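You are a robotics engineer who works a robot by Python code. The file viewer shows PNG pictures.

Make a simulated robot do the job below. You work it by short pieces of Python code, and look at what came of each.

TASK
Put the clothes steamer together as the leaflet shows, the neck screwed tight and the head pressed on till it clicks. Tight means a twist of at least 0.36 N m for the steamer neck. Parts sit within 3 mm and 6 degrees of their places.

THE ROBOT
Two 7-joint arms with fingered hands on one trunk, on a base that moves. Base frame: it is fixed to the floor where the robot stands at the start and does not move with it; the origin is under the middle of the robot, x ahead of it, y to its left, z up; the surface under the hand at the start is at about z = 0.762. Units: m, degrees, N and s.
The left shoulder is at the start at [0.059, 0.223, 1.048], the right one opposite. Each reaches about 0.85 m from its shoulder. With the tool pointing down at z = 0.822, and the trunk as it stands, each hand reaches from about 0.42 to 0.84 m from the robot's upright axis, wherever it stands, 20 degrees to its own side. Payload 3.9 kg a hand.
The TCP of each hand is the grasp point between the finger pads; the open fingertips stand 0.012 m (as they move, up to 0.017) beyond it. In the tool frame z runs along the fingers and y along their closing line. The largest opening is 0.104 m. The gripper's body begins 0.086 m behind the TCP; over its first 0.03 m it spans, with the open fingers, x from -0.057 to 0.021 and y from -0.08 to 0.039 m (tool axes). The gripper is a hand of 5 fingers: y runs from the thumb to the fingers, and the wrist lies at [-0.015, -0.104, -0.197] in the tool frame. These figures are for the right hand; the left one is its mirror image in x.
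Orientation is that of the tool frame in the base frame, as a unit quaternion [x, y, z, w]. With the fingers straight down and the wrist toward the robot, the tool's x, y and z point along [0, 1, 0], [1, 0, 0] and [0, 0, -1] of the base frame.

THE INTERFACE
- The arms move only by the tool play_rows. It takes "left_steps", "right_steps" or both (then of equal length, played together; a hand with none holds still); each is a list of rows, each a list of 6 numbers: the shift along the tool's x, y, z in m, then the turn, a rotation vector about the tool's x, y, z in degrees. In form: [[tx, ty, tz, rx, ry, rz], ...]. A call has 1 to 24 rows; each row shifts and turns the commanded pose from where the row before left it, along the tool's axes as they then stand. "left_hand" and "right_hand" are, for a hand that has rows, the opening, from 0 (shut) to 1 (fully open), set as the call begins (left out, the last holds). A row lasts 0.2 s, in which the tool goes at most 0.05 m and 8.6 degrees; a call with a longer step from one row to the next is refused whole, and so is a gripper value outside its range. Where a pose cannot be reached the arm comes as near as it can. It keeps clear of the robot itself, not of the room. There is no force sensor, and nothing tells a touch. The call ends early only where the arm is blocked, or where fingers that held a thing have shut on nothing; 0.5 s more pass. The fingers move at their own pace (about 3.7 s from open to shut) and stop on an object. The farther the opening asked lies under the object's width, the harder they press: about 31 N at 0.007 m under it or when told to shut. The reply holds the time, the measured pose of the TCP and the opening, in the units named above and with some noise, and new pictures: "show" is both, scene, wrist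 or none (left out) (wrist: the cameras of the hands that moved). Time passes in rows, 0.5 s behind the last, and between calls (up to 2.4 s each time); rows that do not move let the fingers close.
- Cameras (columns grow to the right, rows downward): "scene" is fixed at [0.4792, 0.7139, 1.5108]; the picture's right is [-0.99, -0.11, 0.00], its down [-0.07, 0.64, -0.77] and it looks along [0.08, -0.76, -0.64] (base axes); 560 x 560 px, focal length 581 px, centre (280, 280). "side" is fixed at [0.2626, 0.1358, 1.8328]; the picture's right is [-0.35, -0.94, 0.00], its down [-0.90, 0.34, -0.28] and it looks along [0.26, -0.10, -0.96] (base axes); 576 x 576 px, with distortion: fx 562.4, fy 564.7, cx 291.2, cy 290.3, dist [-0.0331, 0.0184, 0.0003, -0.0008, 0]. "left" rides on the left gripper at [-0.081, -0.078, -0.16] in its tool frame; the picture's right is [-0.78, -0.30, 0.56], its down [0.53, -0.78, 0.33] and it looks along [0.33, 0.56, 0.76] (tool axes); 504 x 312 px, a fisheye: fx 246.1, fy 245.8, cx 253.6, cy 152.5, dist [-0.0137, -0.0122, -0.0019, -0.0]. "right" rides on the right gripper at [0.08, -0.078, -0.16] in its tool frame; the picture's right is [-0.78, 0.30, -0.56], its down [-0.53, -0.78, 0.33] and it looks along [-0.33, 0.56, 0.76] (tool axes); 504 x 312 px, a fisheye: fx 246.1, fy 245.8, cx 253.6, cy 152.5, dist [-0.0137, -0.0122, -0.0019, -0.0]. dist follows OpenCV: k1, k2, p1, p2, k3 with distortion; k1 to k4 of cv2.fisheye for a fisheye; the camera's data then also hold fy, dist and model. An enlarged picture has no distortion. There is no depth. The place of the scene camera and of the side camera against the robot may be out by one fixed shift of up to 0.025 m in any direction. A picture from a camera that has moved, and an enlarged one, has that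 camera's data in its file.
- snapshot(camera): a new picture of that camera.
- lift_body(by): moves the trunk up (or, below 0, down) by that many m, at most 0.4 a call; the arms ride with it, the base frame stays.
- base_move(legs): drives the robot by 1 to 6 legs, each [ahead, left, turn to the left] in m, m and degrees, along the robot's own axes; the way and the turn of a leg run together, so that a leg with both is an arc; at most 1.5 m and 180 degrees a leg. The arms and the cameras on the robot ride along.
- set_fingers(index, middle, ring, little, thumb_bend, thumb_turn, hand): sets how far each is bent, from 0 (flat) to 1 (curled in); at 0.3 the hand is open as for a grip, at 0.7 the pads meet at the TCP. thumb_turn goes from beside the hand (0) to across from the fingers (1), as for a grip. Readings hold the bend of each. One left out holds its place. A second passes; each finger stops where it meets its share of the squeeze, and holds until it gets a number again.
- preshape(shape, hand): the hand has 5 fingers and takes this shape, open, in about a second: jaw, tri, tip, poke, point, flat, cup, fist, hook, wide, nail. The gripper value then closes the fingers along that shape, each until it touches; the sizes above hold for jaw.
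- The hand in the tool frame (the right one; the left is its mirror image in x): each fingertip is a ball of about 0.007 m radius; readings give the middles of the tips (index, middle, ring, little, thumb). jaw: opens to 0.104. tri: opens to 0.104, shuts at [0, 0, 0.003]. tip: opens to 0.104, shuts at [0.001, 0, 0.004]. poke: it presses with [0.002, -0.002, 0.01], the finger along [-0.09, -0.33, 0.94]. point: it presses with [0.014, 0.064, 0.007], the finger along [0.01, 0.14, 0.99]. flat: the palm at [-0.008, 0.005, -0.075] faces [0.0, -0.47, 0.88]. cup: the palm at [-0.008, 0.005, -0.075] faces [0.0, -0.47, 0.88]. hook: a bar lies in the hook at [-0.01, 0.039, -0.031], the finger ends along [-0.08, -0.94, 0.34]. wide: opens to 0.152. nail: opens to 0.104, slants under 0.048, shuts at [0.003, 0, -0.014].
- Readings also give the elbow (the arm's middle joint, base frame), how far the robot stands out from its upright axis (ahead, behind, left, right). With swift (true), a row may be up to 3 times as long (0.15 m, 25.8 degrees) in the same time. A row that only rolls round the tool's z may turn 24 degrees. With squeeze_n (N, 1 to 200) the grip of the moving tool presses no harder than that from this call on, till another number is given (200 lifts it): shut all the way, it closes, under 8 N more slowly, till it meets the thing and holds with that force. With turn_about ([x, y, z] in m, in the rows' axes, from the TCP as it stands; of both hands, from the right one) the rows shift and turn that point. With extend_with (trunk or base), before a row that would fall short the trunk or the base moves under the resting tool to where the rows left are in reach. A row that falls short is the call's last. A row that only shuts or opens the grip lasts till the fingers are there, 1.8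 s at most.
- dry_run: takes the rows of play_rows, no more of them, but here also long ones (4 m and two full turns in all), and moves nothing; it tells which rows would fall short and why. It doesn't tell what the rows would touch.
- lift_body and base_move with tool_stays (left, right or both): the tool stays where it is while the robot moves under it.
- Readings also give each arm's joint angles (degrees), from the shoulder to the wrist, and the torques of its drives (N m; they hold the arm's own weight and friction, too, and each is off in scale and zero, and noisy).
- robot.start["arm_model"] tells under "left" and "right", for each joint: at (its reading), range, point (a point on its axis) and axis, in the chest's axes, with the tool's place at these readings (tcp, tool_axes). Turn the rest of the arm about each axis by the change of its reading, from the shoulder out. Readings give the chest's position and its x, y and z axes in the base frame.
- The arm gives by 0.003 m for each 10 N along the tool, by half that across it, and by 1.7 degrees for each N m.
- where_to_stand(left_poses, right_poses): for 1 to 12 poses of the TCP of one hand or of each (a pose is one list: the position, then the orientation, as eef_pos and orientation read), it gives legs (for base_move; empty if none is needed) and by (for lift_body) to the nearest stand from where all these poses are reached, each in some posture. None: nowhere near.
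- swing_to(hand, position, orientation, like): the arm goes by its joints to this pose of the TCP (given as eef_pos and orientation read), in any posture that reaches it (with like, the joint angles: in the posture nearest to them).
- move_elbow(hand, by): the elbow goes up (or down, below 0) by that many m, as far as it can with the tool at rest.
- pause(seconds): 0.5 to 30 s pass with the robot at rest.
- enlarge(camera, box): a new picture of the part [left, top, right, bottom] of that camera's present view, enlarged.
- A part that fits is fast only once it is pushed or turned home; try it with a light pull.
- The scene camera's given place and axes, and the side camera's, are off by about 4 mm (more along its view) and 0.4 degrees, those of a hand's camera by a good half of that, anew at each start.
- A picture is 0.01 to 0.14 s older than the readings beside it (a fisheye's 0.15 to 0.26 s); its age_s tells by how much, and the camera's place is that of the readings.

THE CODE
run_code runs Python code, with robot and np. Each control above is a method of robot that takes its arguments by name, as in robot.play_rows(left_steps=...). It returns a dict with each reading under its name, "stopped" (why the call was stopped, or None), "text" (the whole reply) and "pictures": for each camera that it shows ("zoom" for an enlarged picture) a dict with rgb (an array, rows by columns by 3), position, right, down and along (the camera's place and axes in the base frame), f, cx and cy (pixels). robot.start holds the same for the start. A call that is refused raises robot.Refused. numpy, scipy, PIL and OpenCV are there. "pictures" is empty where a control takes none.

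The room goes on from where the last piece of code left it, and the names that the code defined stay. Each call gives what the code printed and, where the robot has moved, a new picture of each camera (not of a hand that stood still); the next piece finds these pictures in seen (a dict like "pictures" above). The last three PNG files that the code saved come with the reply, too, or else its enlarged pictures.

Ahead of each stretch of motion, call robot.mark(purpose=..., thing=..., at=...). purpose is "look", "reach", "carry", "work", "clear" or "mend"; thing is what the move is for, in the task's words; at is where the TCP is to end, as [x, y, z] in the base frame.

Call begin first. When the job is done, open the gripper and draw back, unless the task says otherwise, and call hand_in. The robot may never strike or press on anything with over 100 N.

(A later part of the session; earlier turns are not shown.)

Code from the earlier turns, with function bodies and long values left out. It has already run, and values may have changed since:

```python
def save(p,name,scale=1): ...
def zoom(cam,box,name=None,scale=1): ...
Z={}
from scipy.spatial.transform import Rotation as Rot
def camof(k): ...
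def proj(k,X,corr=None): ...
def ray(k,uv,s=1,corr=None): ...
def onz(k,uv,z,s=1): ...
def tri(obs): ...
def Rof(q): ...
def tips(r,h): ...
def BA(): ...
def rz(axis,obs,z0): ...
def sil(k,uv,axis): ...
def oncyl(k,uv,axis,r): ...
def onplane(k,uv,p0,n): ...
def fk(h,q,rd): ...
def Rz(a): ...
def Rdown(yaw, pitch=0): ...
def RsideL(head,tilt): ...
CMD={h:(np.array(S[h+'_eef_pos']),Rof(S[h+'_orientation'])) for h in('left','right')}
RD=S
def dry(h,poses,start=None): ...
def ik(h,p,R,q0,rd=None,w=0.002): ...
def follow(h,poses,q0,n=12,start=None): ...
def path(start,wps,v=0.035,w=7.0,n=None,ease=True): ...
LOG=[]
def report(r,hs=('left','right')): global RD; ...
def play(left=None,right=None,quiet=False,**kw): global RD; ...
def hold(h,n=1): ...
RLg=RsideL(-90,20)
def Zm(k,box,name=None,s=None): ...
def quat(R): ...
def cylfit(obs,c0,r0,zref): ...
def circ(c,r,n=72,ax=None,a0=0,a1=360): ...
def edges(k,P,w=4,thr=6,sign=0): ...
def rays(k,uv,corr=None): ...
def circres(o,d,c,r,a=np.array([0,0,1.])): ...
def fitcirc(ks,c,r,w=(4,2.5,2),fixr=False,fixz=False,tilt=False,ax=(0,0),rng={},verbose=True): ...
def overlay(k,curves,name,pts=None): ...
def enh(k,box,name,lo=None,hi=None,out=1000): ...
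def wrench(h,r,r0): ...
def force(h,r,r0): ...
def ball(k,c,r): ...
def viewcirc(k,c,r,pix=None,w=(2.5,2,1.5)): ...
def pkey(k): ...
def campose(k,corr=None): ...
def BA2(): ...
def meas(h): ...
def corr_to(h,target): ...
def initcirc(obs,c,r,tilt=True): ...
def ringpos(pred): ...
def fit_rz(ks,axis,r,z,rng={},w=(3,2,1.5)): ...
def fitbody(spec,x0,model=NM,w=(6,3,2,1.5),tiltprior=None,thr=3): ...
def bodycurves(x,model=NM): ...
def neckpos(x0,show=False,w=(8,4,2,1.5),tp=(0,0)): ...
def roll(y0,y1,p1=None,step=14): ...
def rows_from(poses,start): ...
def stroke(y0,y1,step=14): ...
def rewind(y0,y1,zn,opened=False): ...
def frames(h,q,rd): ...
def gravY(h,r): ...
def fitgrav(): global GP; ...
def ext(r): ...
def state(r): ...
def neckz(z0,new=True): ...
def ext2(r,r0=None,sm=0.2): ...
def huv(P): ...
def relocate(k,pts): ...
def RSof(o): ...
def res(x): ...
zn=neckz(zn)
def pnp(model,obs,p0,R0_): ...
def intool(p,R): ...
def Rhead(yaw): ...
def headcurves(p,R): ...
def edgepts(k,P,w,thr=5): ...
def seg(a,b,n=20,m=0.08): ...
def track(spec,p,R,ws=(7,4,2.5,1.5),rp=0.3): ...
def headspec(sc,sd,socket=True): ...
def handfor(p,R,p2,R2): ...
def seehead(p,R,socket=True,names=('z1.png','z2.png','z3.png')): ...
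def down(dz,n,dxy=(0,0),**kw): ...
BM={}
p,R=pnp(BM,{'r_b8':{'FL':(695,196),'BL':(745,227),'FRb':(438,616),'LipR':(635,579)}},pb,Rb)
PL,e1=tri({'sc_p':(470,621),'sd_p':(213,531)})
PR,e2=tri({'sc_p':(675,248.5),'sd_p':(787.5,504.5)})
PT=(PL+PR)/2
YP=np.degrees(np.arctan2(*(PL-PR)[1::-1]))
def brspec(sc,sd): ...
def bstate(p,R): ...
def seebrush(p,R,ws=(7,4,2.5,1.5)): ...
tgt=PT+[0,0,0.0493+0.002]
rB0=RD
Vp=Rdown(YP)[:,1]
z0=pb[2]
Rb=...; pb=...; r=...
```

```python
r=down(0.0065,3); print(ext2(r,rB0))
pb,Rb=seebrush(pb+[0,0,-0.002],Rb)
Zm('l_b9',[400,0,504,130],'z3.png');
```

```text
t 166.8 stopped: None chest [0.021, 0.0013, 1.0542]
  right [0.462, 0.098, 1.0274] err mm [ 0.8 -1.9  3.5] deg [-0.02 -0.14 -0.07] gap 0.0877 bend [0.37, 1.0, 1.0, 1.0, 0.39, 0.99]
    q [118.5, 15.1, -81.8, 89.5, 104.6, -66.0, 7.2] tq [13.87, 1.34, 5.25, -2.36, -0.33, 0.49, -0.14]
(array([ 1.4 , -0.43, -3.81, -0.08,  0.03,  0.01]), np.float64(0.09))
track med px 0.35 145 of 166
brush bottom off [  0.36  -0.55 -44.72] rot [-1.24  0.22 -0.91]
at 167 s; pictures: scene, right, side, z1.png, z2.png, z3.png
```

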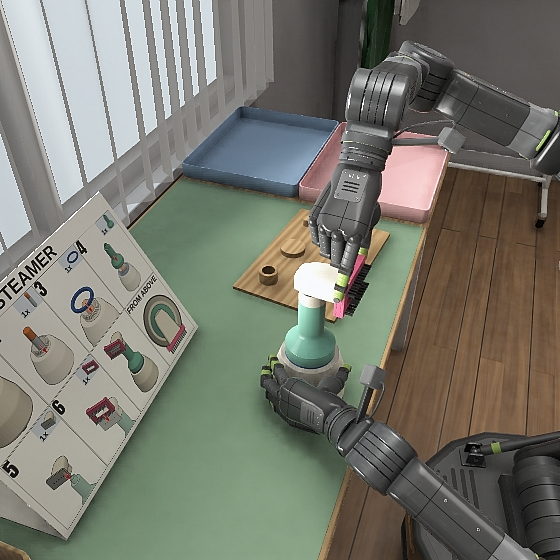

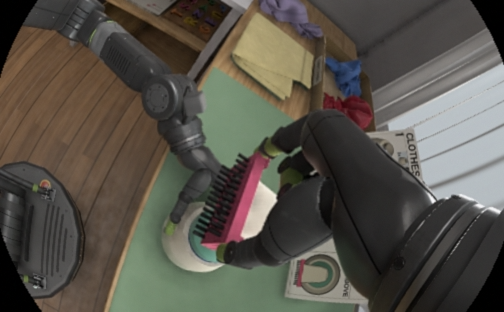

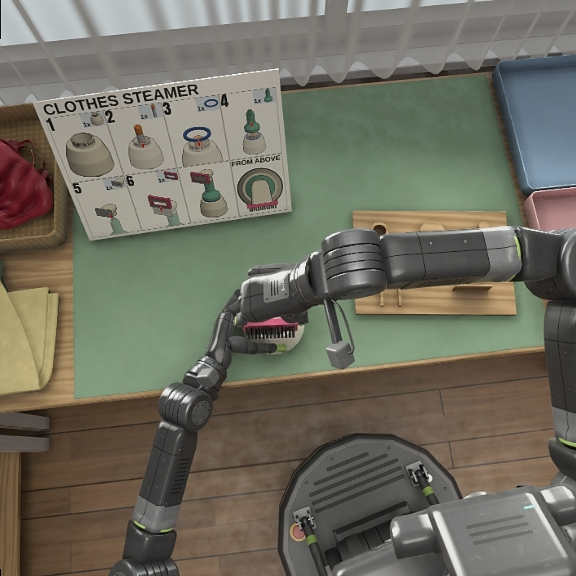

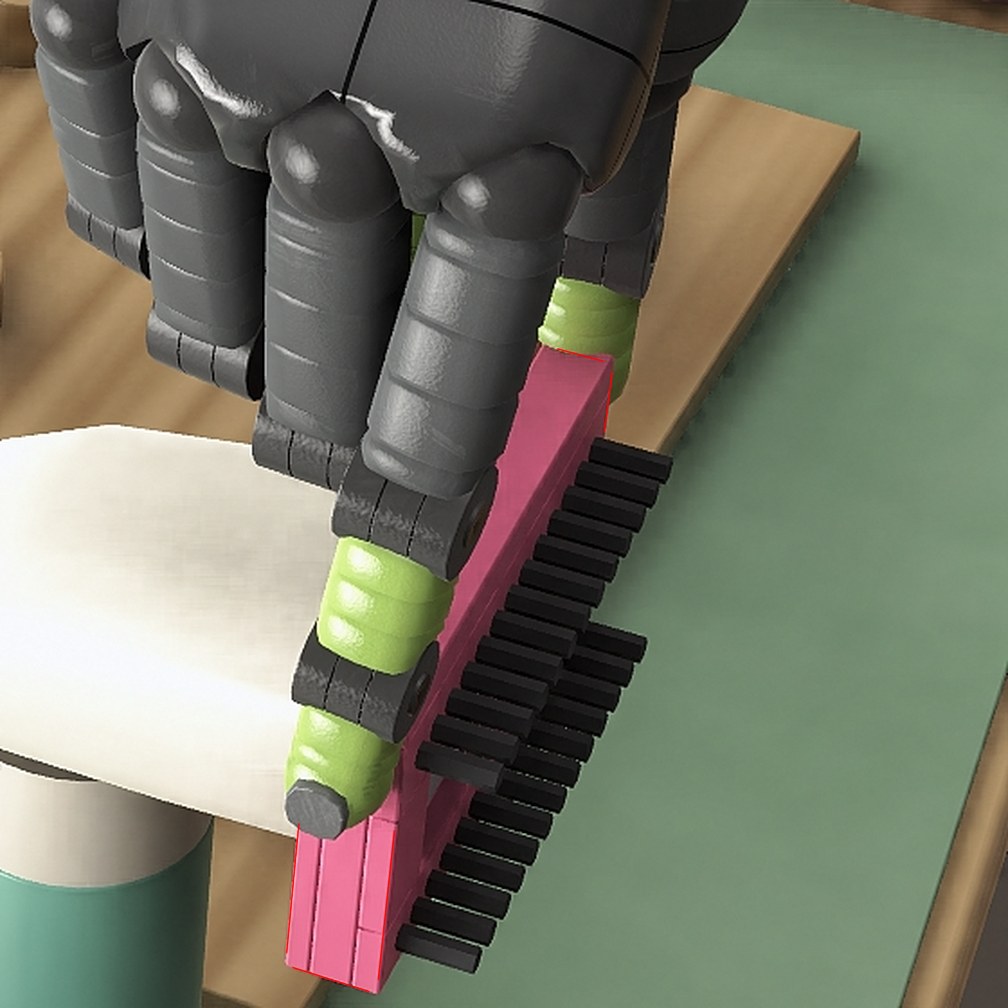

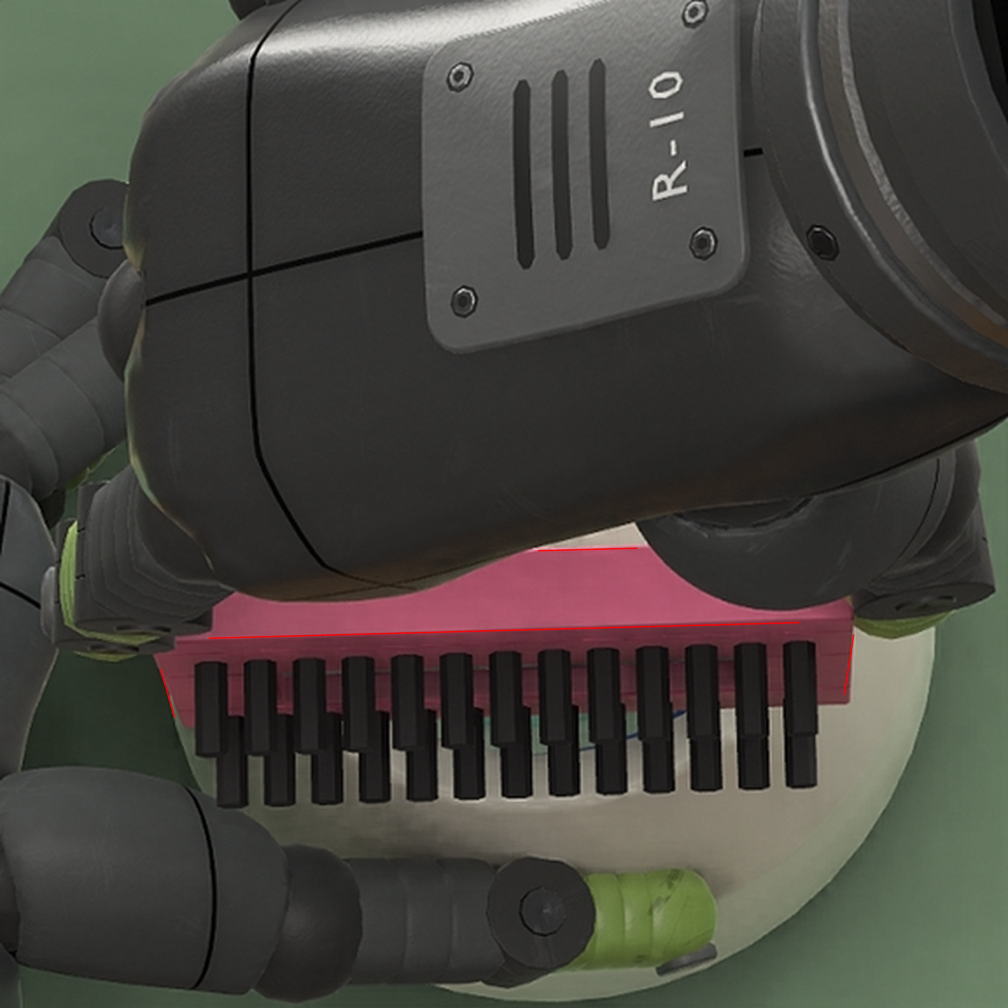

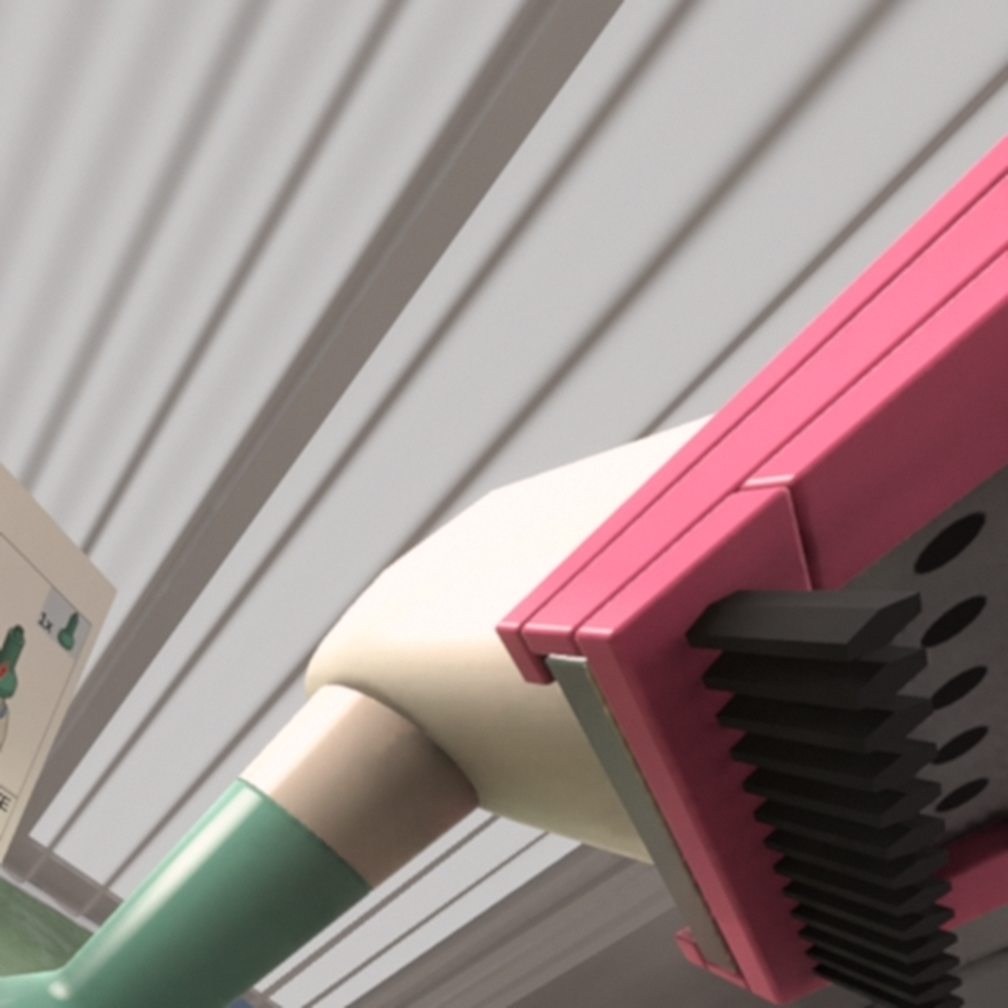

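```python
p0,R_=CMD['right']; endR=p0+[0,-0.13,0.085]; endL=CMD['left'][0]-0.125*RLg[:,2]+[0,0,0.01]
robot.mark(purpose='clear',thing='clothes steamer',at=endR.tolist())
r=play(left=hold('left',1),right=hold('right',1),left_hand=1,right_hand=1)
assert r['right_finger_gap']>0.097 and r['left_finger_gap']>0.13
pr=path(CMD['right'],[(p0+[0,0,0.025],R_),(p0+[0,-0.005,0.05],R_),(endR,R_)],n=10); pl=path(CMD['left'],[(endL,RLg)],n=10)
r=play(left=pl,right=pr)
Zm('sc_f',[235,245,410,420],'z1.png'); Zm('sd_f',[220,258,325,363],'z2.png'); Zm('l_f',[230,50,480,300],'z3.png');
Zm('sc_b9',[305,220,405,320]); Zm('sd_b9',[230,275,310,355]); pb,Rb=track(brspec('sc_b9','sd_b9'),pb,Rb); bstate(pb,Rb)
Zm('sc_n',[255,272,365,382]); neckz(zn,False)
```

```text
t 169.6 stopped: None chest [0.022, 0.0015, 1.0544]
  left [0.5128, 0.0862, 0.8187] err mm [-0.2  0.7 -0.3] deg [-0.01 -0.16 -0.09] gap 0.1519 bend [0.14, 0.16, 0.13, 0.0, 0.0, 1.0]
    q [29.6, 43.3, -29.8, 110.4, 76.4, -31.8, 48.8] tq [11.66, 5.74, 4.92, 5.64, 0.03, 1.19, -0.2]
  right [0.4624, 0.0984, 1.0263] err mm [ 1.2 -1.5  2.4] deg [-0.12 -0.01 -0.18] gap 0.0979 bend [0.31, 0.93, 0.95, 0.96, 0.34, 0.97]
    q [118.4, 15.2, -81.9, 89.8, 104.4, -65.9, 7.4] tq [16.06, 2.17, 7.32, -1.7, -0.01, 0.97, -0.04]
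t 172.3 stopped: None chest [0.0208, 0.0005, 1.0562]
  left [0.5139, 0.2036, 0.8711] err mm [ 0.9  0.7 -0.7] deg [ 0.1  -0.05 -0.07] gap 0.1519 bend [0.14, 0.16, 0.13, 0.0, 0.0, 1.0]
    q [24.7, 55.7, -14.2, 107.0, 105.1, -40.0, 30.3] tq [10.77, 9.41, 5.76, 4.8, 0.38, 1.03, -0.24]
  right [0.4617, -0.0308, 1.111] err mm [ 0.5 -0.7  2.1] deg [-0.12 -0.01 -0.2 ] gap 0.0979 bend [0.31, 0.93, 0.95, 0.96, 0.34, 0.97]
    q [123.0, 31.3, -74.6, 90.7, 115.2, -79.3, -3.2] tq [15.66, -0.43, 6.24, -1.98, 0.1, 0.96, -0.01]
track med px 0.33 160 of 166
brush bottom off [ -0.03   0.97 -43.98] rot [ 0.71  1.1  -0.81]
   shoulder [511.32  83.99] neck x,z [511.21 857.84]
at 175 s; pictures: scene, right, left, side, z1.png, z2.png, z3.png
```

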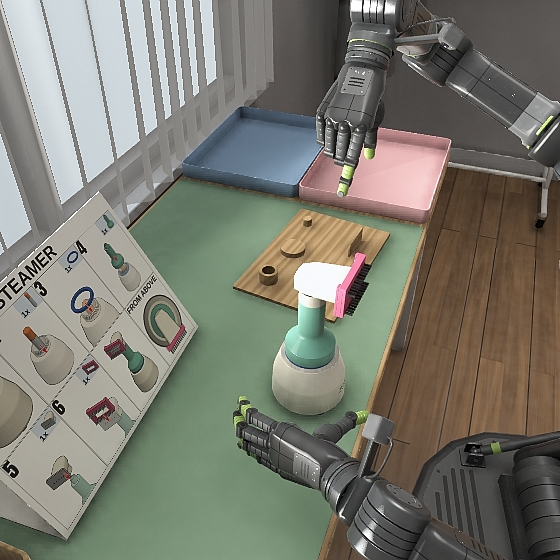

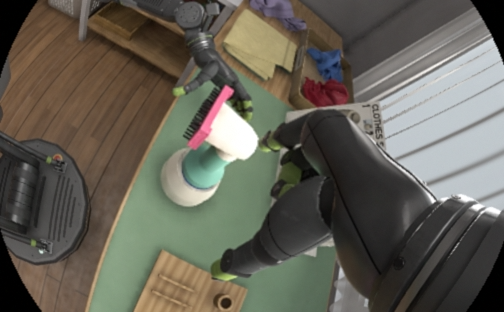

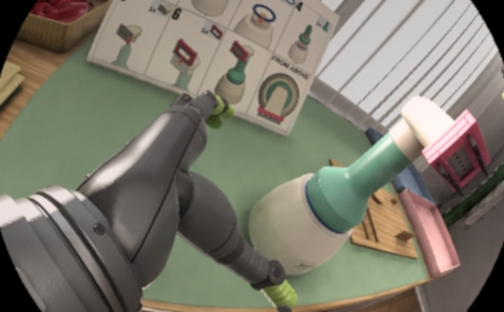

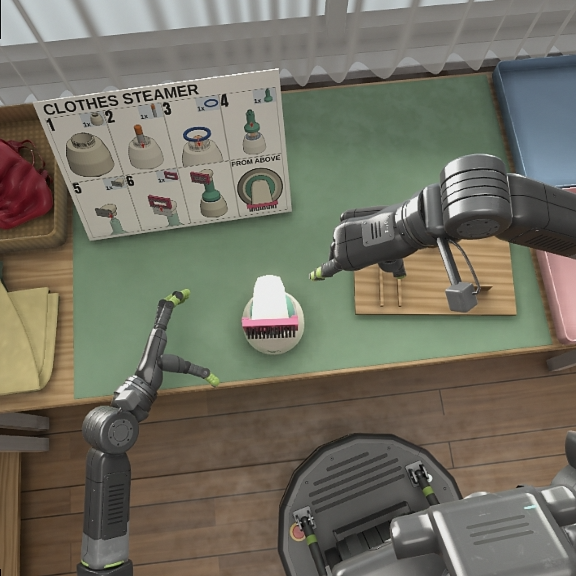

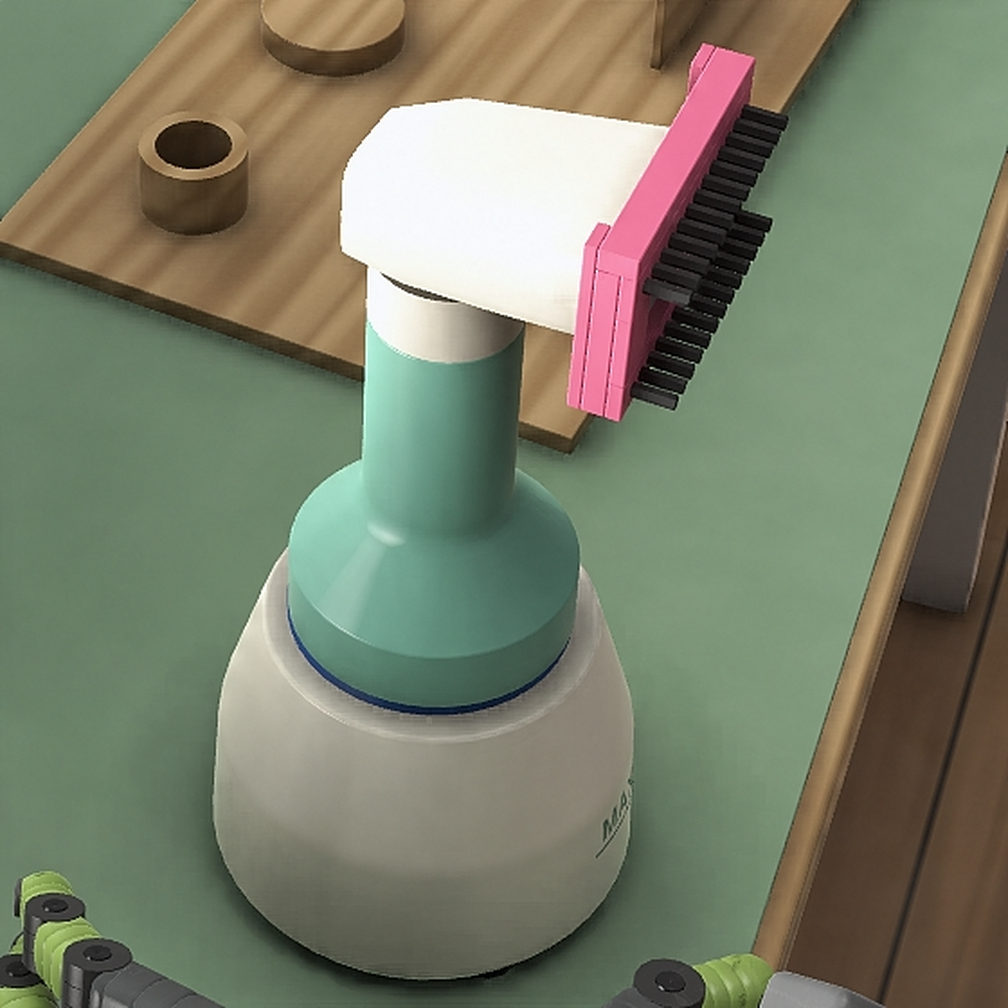

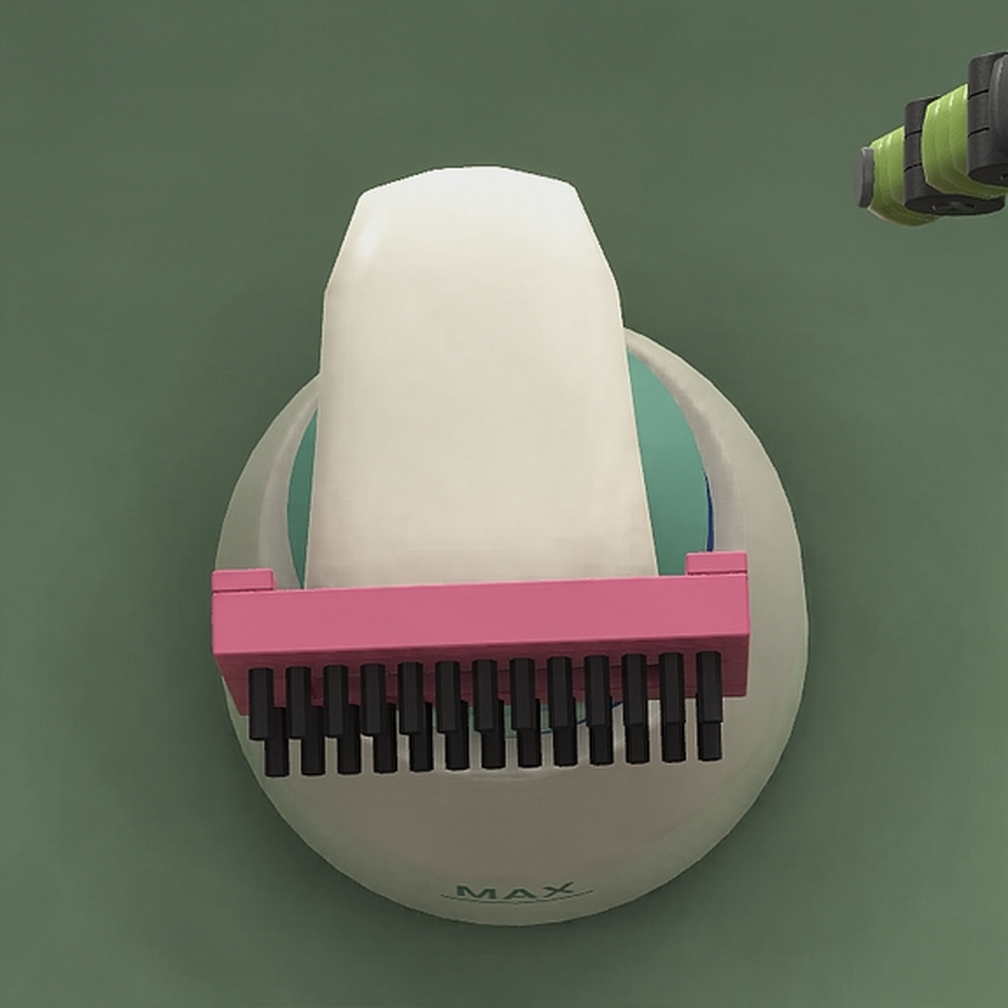

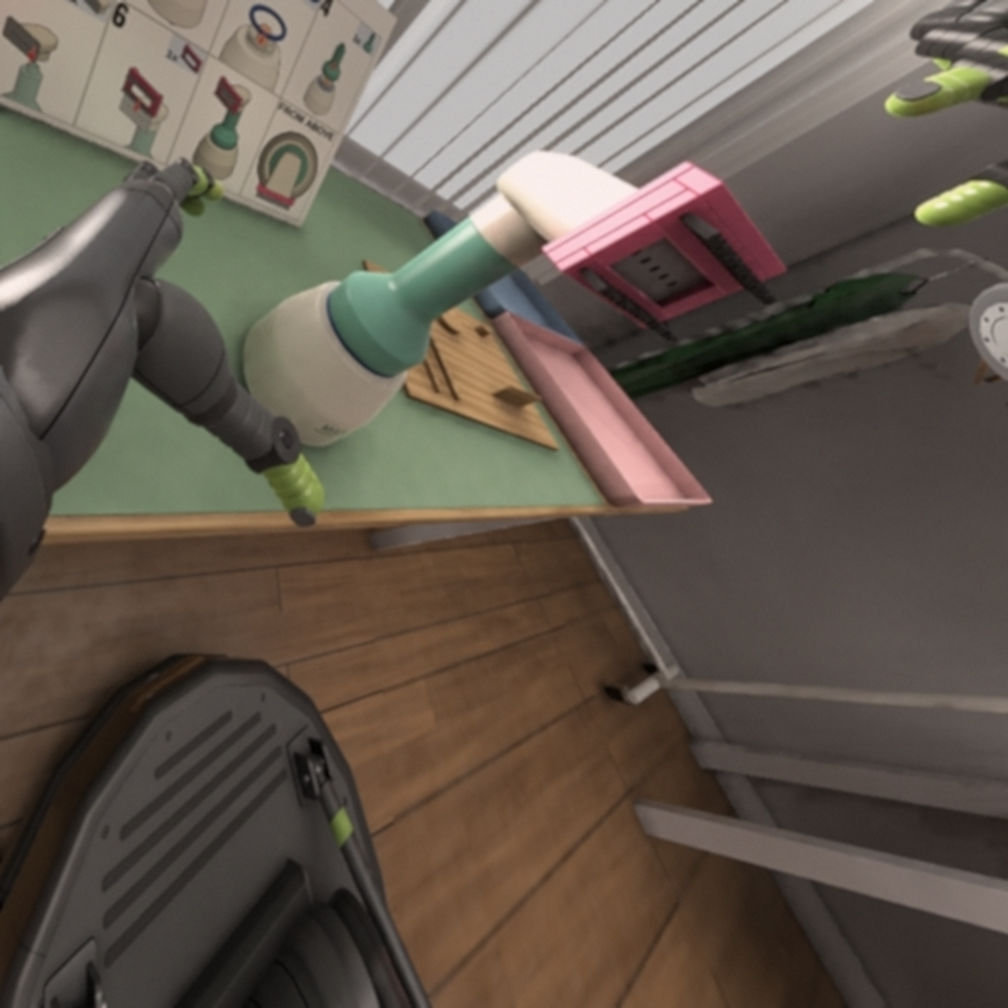

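```python
Zm('l_f2',[385,95,495,200],'z1.png'); Zm('r_f2',[150,80,275,210],'z2.png');
```

```text
at 177 s; pictures: z1.png, z2.png
```

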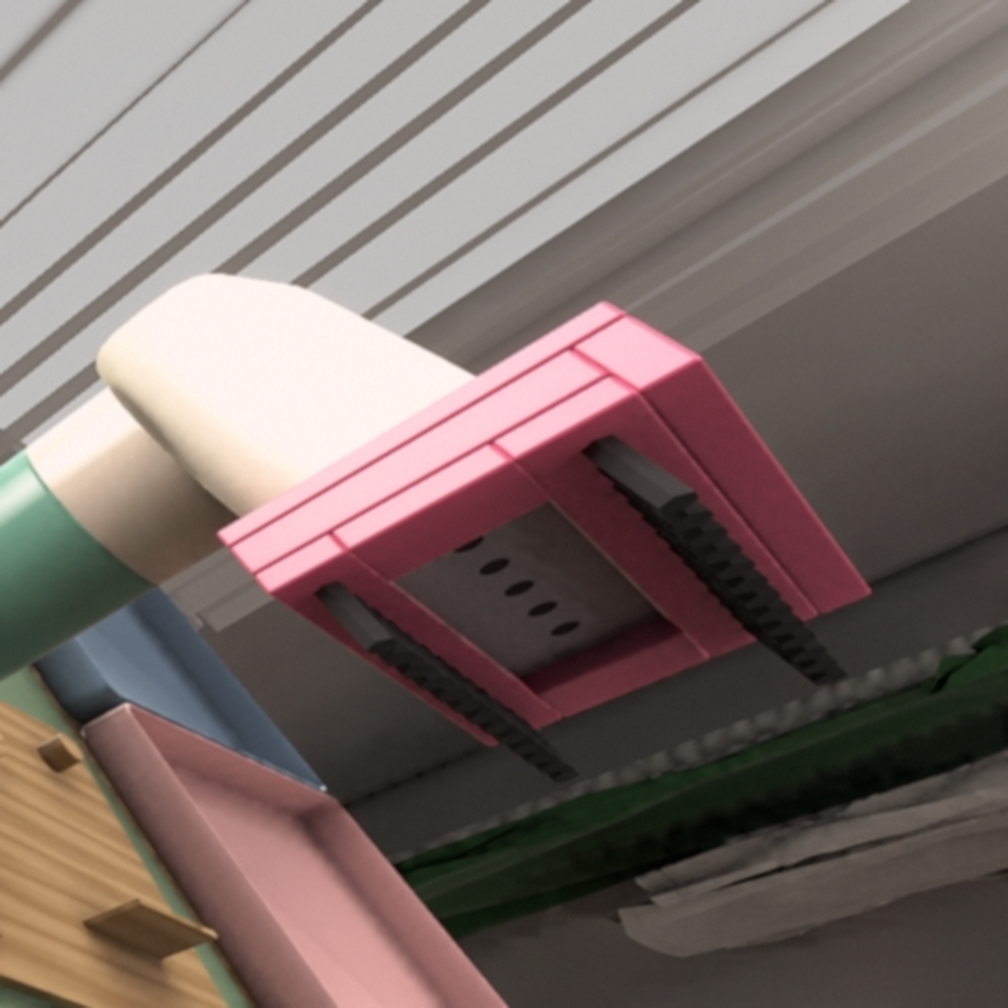

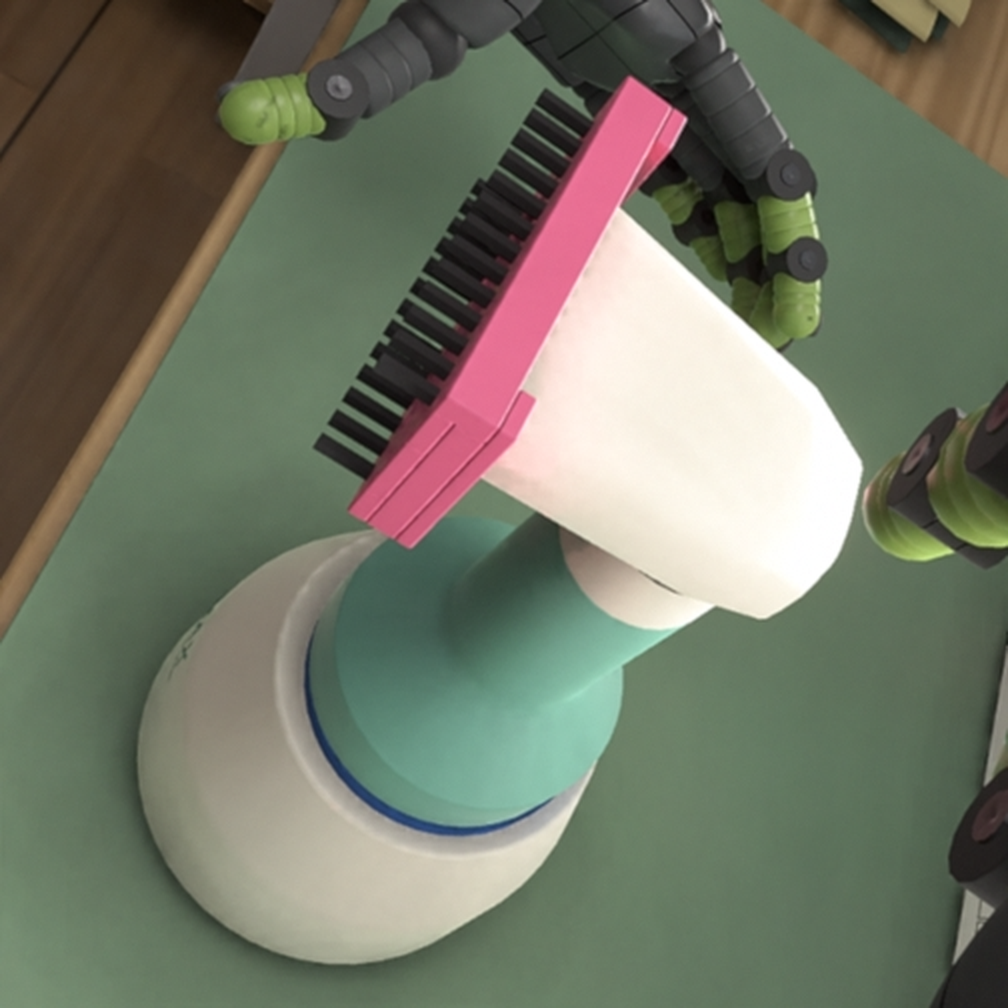

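Request:
hand_in()

```text
Handed in.
```

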